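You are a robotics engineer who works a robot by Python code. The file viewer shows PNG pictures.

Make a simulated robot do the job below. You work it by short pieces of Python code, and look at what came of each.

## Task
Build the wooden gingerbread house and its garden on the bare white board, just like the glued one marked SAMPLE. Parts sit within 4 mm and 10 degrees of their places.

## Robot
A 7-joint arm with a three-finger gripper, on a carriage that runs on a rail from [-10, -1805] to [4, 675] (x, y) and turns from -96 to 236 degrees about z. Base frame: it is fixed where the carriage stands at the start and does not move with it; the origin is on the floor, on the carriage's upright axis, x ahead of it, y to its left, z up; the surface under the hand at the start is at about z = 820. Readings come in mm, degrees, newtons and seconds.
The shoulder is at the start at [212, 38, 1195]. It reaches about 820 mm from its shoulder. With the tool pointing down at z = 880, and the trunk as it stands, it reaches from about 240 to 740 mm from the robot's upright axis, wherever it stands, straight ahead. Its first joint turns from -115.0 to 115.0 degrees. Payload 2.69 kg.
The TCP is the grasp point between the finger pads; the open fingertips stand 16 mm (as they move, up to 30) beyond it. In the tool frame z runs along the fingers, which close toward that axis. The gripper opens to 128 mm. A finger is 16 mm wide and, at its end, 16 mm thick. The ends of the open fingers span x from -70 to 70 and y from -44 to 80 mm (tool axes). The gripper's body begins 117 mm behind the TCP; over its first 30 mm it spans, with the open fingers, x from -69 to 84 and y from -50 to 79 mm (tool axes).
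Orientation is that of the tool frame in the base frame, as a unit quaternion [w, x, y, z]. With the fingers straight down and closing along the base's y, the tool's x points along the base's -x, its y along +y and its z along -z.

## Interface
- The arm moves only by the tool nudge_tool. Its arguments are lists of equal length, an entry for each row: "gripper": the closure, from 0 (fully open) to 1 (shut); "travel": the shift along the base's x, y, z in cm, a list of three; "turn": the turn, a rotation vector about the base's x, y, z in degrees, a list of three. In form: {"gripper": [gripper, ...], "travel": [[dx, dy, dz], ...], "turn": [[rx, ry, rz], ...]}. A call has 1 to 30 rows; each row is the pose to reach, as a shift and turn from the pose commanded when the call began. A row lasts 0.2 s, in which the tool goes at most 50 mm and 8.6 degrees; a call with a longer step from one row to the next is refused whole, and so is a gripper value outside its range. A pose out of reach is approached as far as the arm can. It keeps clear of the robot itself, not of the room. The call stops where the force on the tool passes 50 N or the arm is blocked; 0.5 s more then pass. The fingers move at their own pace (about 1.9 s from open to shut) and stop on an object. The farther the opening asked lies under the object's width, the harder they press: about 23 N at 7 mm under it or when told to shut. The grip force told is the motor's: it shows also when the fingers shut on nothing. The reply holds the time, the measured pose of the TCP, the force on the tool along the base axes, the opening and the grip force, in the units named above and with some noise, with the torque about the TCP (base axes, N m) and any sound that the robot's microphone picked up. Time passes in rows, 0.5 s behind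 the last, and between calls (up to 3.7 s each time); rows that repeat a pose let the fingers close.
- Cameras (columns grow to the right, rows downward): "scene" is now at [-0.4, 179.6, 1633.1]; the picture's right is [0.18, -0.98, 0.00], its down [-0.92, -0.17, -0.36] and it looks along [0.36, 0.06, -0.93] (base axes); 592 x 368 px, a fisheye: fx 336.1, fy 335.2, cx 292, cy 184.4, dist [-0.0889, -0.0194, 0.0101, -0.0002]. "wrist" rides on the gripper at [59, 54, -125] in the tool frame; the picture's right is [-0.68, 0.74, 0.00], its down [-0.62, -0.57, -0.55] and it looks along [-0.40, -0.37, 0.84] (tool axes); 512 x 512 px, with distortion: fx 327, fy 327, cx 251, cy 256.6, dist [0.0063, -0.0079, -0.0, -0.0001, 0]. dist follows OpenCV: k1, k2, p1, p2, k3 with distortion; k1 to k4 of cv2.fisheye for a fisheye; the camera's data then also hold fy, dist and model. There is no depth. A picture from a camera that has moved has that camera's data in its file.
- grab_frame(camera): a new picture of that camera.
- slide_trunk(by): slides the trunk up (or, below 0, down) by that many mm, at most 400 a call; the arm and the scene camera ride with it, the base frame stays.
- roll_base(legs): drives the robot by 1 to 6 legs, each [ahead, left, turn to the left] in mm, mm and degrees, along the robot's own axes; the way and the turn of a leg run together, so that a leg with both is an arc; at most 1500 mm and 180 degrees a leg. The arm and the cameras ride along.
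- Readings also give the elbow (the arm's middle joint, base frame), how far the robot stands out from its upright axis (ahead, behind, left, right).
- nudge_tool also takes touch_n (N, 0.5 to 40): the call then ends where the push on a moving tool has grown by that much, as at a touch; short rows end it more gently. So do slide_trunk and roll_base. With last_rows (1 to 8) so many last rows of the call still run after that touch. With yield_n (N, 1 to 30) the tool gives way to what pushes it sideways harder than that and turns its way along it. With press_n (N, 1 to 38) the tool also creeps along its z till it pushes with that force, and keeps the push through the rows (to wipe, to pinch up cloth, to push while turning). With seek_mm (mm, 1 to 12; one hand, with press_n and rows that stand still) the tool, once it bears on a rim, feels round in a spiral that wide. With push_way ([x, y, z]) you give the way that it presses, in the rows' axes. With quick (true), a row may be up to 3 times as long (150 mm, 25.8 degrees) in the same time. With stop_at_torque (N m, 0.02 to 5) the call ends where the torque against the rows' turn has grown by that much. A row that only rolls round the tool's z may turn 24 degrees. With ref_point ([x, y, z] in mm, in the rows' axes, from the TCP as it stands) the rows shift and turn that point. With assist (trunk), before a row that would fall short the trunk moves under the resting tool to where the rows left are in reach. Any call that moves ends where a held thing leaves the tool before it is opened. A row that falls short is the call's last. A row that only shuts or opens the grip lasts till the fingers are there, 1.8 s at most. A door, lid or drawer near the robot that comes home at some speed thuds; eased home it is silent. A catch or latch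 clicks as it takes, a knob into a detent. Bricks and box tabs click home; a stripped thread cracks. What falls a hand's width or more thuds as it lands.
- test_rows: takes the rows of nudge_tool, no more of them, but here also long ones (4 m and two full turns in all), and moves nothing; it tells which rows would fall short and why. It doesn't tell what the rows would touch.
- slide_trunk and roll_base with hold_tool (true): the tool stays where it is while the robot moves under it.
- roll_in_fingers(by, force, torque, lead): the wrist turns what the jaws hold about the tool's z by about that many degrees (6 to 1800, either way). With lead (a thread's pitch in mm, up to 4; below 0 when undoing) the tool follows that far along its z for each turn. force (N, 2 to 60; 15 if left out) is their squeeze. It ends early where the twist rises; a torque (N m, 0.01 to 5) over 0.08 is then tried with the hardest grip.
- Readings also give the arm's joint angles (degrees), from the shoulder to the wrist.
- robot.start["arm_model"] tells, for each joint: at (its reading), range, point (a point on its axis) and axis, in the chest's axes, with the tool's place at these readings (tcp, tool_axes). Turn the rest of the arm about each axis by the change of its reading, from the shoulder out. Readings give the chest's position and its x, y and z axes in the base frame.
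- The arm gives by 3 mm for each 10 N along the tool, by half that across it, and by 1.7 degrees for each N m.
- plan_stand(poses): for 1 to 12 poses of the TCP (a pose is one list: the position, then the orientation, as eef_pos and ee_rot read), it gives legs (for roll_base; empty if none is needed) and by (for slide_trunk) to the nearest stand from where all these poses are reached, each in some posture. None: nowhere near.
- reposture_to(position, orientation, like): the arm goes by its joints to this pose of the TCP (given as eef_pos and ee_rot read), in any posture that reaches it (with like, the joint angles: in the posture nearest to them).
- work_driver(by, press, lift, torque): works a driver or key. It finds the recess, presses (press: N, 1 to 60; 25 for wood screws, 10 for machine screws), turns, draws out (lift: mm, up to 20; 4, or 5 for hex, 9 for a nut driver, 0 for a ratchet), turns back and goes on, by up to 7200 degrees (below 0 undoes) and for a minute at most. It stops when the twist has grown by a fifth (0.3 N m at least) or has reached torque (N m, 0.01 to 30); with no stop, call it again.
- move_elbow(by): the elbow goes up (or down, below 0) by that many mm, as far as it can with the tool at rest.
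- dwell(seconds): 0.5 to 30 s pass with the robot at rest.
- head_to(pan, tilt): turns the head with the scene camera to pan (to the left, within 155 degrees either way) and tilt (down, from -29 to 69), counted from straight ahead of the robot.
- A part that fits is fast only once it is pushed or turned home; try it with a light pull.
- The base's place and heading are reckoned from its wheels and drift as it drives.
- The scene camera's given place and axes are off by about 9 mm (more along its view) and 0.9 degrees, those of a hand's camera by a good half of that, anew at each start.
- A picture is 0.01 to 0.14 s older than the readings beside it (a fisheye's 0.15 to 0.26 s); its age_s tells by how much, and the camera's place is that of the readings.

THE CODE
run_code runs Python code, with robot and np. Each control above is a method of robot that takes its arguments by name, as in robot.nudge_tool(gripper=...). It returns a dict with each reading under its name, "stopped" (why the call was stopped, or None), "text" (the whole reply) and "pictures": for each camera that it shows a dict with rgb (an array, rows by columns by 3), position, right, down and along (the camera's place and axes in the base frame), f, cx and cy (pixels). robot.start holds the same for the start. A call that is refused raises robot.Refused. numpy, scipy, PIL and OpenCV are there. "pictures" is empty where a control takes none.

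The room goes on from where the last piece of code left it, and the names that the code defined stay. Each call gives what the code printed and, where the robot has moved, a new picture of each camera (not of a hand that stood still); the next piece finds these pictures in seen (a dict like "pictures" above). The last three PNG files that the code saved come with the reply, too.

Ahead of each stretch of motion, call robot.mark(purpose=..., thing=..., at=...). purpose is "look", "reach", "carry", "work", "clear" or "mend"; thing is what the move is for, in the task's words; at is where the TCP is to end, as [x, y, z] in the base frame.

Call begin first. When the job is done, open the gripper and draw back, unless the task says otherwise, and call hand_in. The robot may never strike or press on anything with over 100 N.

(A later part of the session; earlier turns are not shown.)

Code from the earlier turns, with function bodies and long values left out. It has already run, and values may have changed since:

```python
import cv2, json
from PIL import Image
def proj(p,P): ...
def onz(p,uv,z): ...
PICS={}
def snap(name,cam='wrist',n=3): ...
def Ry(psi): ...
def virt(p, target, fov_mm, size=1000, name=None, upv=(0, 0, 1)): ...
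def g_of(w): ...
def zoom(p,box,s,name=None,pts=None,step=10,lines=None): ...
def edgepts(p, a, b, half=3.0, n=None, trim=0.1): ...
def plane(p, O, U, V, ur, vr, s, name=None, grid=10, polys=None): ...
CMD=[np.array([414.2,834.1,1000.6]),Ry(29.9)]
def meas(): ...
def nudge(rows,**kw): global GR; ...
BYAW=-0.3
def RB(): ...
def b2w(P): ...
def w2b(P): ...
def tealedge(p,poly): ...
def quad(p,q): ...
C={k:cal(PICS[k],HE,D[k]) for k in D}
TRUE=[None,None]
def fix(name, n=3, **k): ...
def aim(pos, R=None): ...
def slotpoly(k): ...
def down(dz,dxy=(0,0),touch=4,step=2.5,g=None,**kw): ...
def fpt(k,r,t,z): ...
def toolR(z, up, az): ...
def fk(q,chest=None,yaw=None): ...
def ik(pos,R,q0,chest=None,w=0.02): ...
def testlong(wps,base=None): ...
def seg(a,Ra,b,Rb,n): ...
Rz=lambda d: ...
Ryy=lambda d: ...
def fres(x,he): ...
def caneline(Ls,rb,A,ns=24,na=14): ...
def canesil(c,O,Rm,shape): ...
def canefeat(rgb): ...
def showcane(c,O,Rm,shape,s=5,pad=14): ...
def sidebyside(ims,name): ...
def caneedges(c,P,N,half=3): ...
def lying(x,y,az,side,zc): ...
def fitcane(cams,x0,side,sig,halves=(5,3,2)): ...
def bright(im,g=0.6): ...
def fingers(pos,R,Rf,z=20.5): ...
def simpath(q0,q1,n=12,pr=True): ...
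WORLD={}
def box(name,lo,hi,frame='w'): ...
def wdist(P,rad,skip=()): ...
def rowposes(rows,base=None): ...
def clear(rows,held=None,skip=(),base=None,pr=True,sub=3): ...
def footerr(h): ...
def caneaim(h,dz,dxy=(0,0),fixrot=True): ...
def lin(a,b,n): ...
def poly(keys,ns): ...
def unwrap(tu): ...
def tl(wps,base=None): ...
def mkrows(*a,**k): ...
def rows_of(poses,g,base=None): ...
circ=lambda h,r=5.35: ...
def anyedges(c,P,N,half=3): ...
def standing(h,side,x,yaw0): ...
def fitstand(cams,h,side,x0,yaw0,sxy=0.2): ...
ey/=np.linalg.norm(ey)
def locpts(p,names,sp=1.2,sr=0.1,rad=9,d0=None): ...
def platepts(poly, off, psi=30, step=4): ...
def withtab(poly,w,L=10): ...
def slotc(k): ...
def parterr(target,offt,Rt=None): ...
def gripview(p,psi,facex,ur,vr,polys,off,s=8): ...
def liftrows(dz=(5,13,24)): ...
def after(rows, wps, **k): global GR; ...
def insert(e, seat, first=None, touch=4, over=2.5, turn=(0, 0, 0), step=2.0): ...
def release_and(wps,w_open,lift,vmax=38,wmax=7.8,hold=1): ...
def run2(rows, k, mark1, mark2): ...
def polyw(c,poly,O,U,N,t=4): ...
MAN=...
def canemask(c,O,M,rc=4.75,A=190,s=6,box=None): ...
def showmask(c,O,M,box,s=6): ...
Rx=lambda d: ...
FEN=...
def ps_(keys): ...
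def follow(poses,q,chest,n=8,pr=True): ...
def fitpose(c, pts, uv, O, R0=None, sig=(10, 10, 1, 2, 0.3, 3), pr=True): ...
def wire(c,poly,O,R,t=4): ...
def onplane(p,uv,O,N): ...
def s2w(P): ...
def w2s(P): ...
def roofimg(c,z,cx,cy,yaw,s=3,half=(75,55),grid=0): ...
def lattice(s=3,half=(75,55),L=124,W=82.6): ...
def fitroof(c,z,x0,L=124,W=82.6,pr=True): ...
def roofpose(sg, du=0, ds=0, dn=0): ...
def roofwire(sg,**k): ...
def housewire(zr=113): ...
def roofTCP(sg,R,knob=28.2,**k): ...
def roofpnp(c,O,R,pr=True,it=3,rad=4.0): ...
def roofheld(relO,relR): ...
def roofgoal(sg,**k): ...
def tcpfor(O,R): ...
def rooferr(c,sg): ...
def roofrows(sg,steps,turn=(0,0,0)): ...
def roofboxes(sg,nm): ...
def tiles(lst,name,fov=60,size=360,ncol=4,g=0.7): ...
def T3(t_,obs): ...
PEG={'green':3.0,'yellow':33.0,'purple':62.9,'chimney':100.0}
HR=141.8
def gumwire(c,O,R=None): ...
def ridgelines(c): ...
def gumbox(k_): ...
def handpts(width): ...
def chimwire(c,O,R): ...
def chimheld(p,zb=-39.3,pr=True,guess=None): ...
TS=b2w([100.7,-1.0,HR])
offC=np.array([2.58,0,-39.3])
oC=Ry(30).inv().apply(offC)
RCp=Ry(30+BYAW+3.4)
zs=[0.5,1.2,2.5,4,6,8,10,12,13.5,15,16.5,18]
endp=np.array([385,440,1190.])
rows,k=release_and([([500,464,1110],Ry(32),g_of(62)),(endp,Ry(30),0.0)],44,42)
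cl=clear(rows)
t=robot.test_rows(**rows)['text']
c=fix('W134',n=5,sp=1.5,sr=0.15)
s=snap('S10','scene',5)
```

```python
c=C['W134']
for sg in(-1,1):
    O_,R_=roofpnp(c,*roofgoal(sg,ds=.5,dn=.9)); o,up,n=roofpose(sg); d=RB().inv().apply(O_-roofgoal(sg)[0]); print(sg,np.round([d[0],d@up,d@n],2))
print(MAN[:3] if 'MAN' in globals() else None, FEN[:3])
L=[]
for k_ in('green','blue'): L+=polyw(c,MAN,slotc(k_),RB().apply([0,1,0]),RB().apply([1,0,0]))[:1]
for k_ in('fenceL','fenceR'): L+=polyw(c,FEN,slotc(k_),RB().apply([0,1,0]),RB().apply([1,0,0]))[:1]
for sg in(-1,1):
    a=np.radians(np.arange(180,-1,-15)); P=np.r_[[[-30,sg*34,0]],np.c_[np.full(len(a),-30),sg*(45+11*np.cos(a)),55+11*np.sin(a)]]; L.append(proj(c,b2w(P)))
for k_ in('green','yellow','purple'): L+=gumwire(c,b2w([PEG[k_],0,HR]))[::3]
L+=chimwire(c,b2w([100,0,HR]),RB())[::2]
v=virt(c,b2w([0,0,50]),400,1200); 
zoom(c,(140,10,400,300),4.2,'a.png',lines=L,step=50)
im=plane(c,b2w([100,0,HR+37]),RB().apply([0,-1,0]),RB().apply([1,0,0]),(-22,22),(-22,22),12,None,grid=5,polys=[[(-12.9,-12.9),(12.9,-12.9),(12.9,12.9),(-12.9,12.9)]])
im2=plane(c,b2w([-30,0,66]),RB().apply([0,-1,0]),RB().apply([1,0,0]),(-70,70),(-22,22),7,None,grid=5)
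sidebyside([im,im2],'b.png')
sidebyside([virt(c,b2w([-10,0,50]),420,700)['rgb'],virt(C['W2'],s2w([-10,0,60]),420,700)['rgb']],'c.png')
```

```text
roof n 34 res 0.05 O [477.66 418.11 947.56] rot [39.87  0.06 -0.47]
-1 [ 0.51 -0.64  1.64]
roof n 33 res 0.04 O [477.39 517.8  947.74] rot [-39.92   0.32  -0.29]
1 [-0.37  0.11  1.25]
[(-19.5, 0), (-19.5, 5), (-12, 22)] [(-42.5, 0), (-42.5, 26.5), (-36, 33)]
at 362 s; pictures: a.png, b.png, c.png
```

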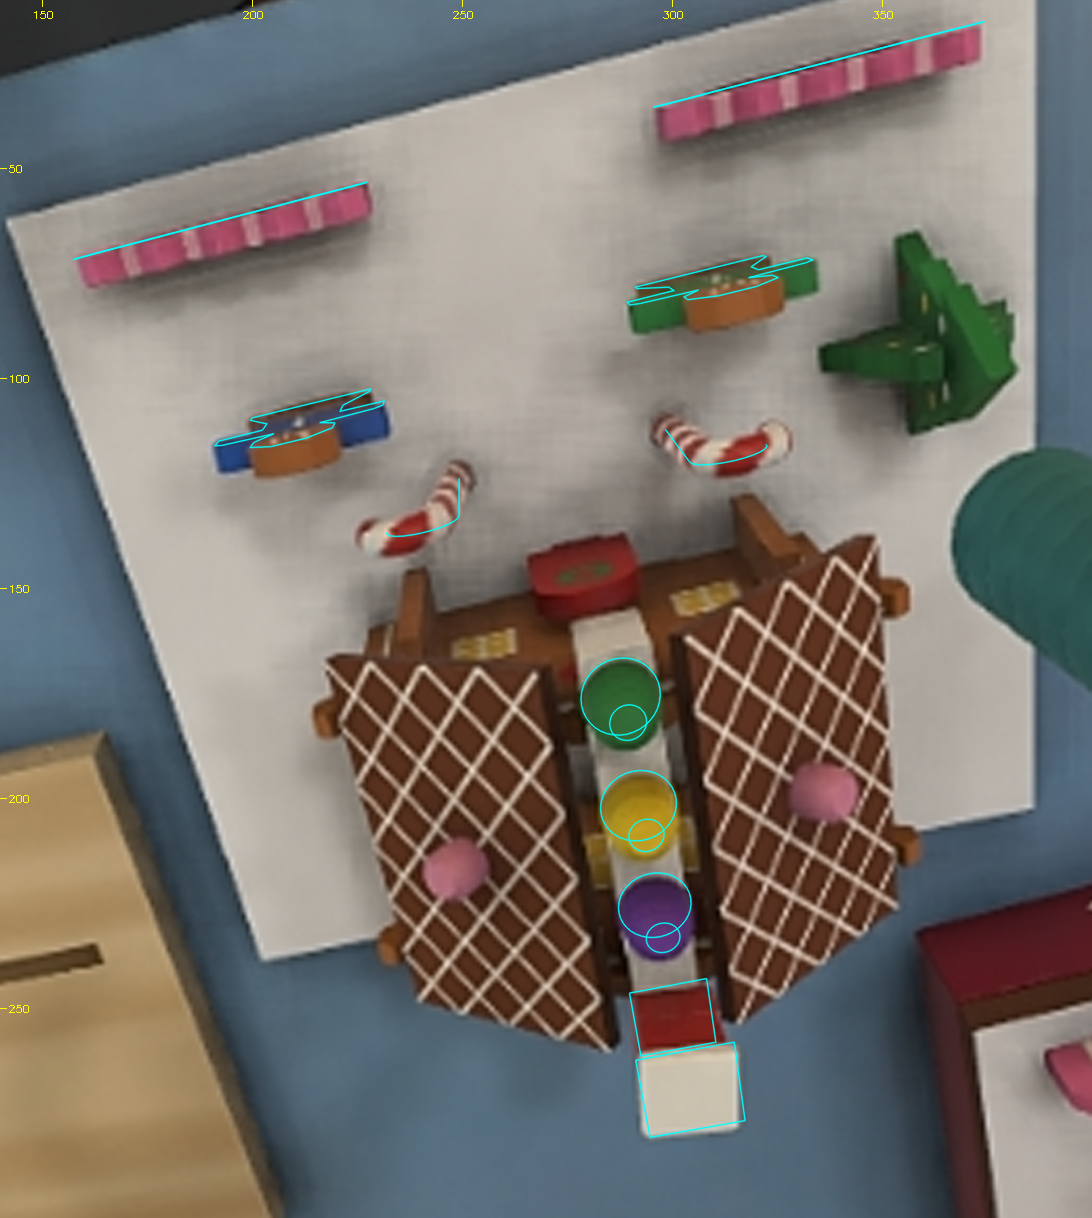

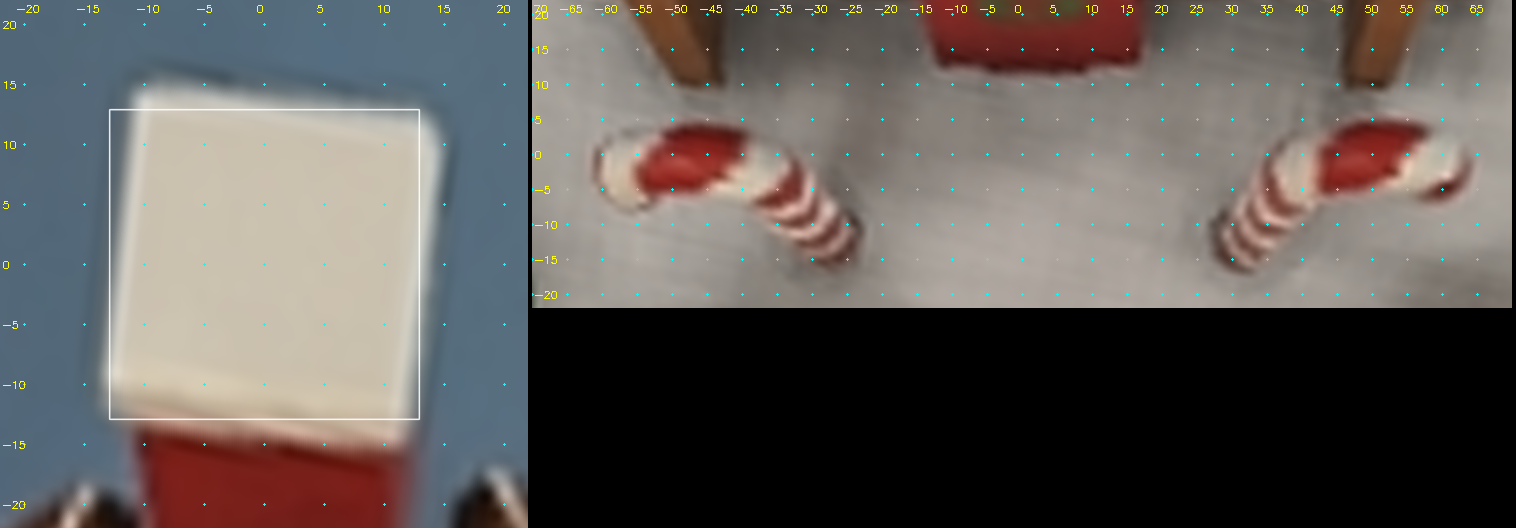

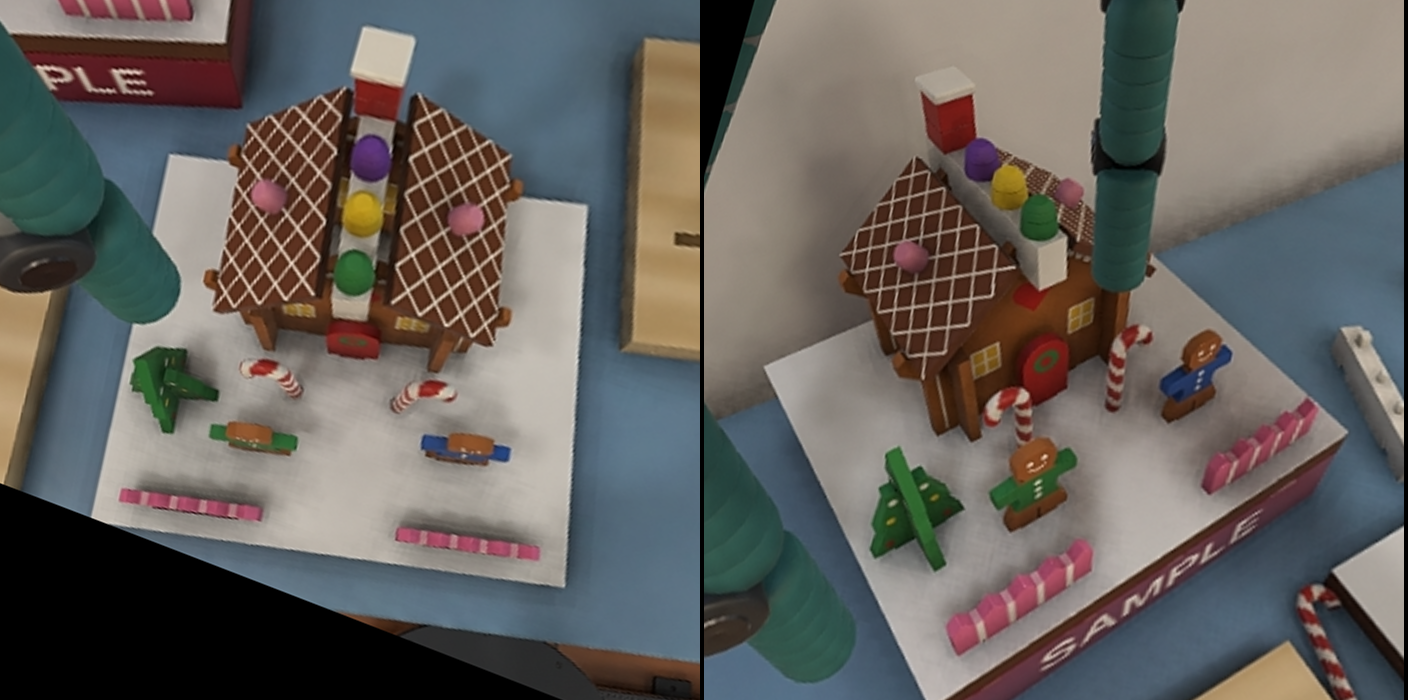

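```python
c=C['W134']; O=b2w([100.3,-0.5,HR]); R=RB()*Rz(-7); ang=[]
for nm,a,b in(('base',(-11,-9,0),(-11,9,0)),('far',(12.6,-9,36.8),(12.6,9,36.8)),('left',(-9,12.8,36),(9,12.8,36)),('right',(-9,-12.8,36),(9,-12.8,36))):
    q=proj(c,O+R.apply([a,b])); w=w2b(onz(c,edgepts(c,q[0],q[1],2.5,trim=0.02),O[2]+a[2])); d=np.linalg.svd(w[:,:2]-w[:,:2].mean(0))[2][0]
    print(nm,w.mean(0).round(2),round((np.degrees(np.arctan2(d[1],d[0]))+45)%90-45,2))
def canepoly(sg,lean=0):
    a=np.radians(np.arange(180,-1,-15)); return [(-sg*34,0)]+[(-sg*(45+11*np.cos(t)),55+11*np.sin(t)) for t in a]
ims=[]
for k_ in('W29','W33','W68','W74','W82','W94','W115','W134'):
    cc=C[k_]; im=plane(cc,b2w([-30,0,0]),RB().apply([0,-1,0]),[0,0,1],(-75,75),(-8,80),4.6,None,polys=None).copy(); cv2.putText(im,k_+' '+str(w2b(cc['position']).round(0)),(200,395),0,0.5,(255,255,0),1); ims.append(im)
ims.append(plane(C['W18'],s2w([-30,0,0]),-ey,[0,0,1],(-75,75),(-8,80),4.6,None)); ims.append(plane(C['W3'],s2w([-30,0,0]),-ey,[0,0,1],(-75,75),(-8,80),4.6,None))
Image.fromarray(np.vstack([np.hstack(ims[0:2]),np.hstack(ims[2:4]),np.hstack(ims[4:6])])).save('a.png')
Image.fromarray(np.vstack([np.hstack(ims[6:8]),np.hstack(ims[8:10])])).save('b.png')
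```

```text
base [ 90.38   0.81 141.8 ] -5.11
far [113.89  -2.07 178.6 ] -6.62
left [101.85  12.39 177.8 ] -6.21
right [ 98.65 -13.38 177.8 ] -6.58
at 362 s; pictures: a.png, b.png
```

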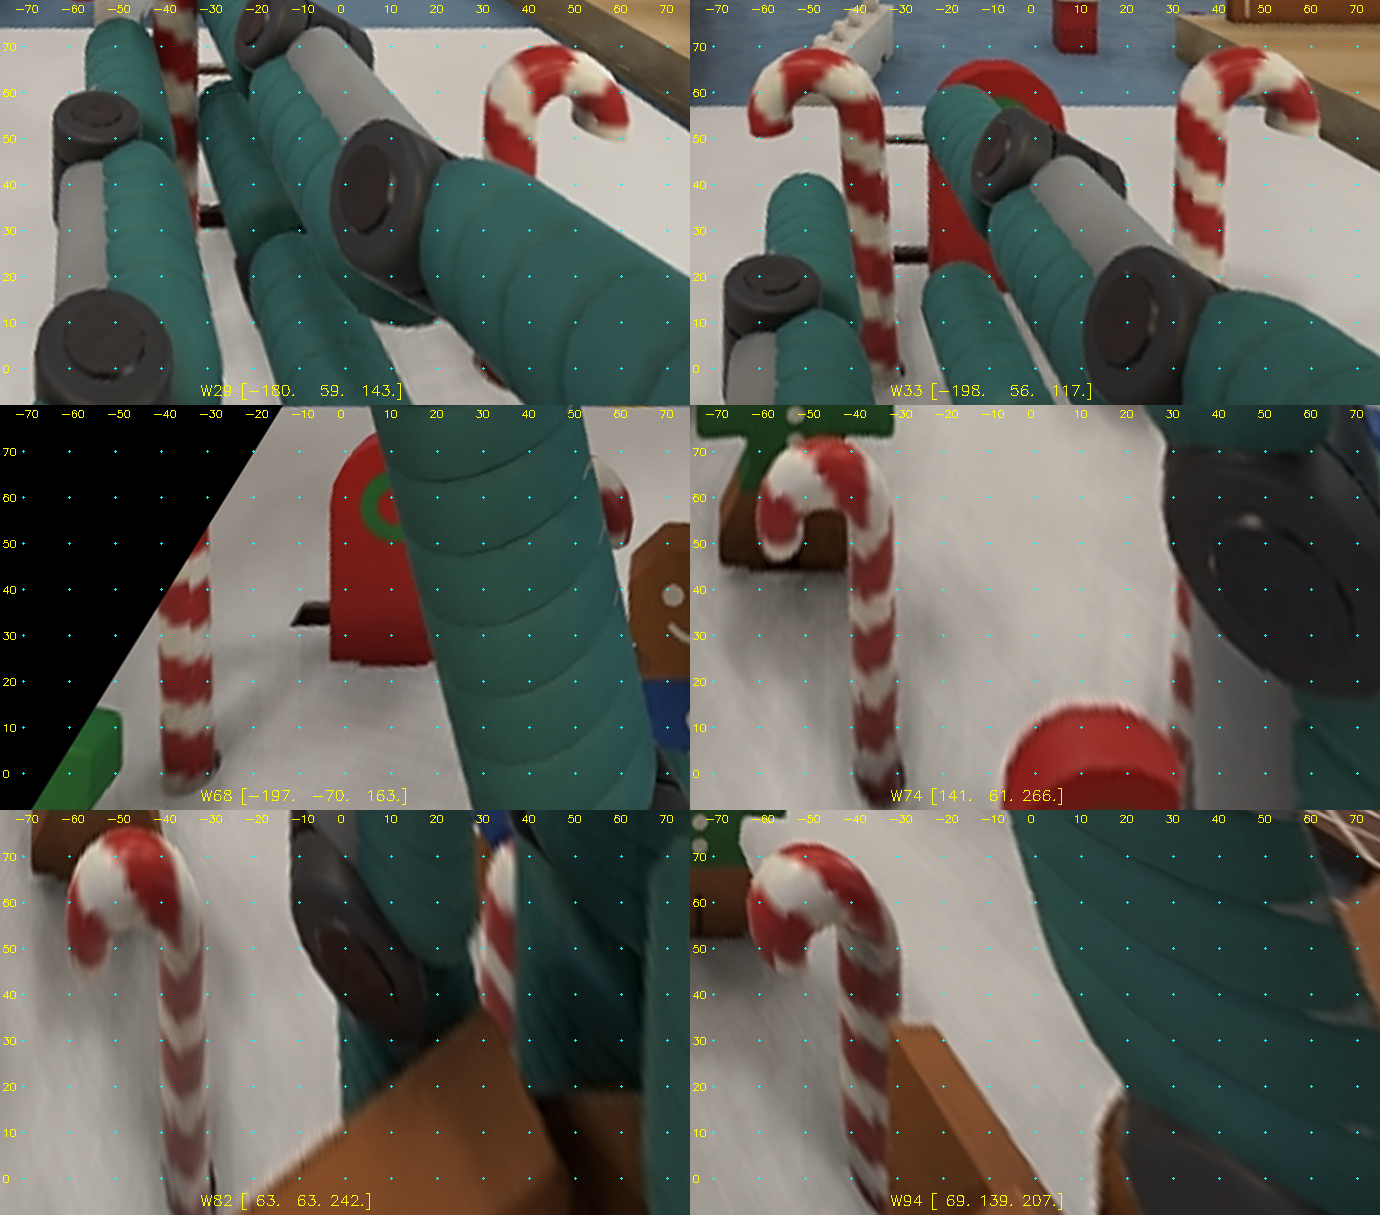

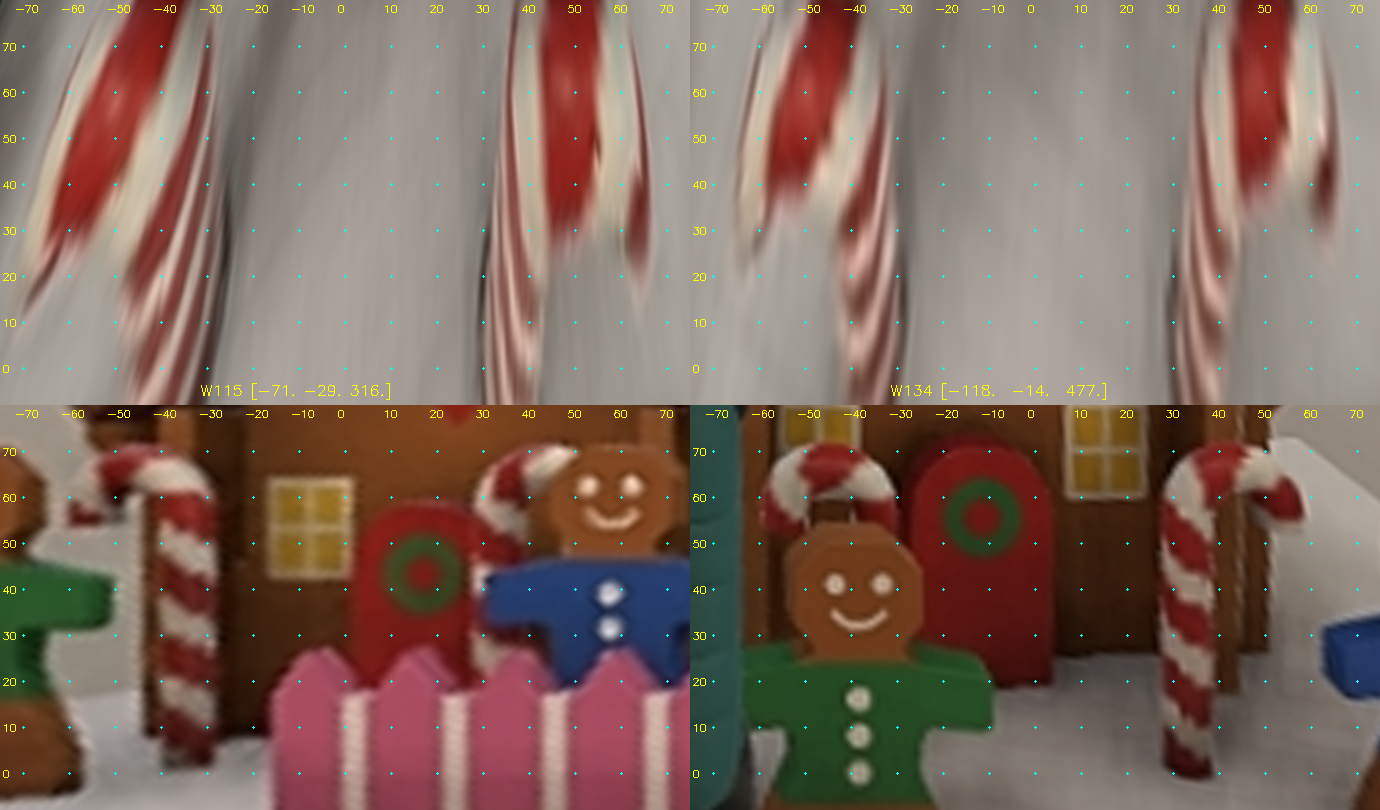

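```python
ims=[]
for k_ in('W69','W80','W86','W88','W98','W103','W109','W115','W120','W125','W134'):
    cc=C[k_]; im=plane(cc,b2w([-30,0,56]),RB().apply([0,-1,0]),RB().apply([1,0,0]),(-72,72),(-13,13),5,None,grid=10).copy(); cv2.putText(im,k_+' t=%s '%cc.get('raw',cc).get('rd',{}).get('time')+str(w2b(cc['position']).round(0)),(240,122),0,0.45,(255,0,0),1); ims.append(im)
ims.append(np.zeros_like(ims[0]))
Image.fromarray(np.vstack([np.hstack(ims[i:i+2]) for i in range(0,12,2)])).save('a.png')
```

```text
at 362 s; pictures: a.png
```

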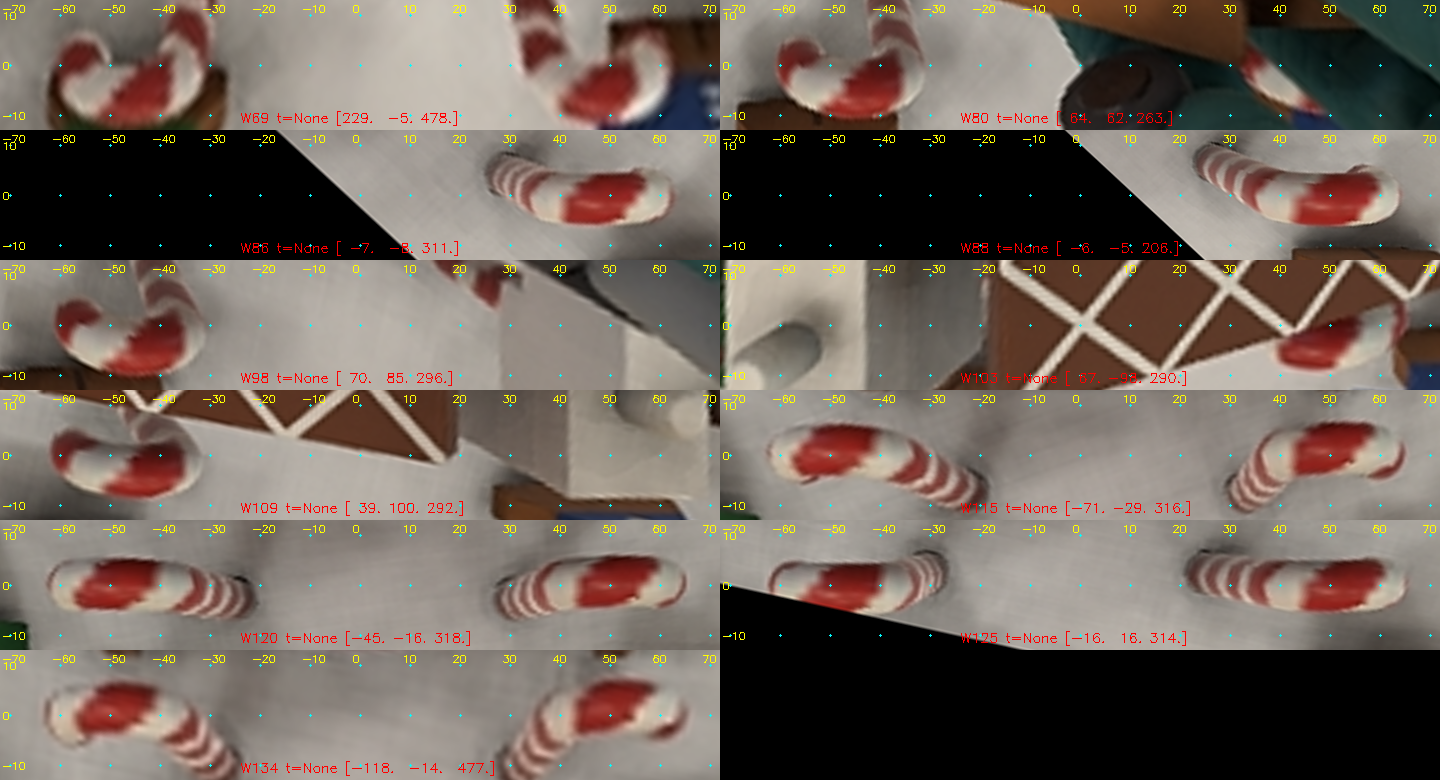

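Request:
hand_in()

```text
Handed in.
```

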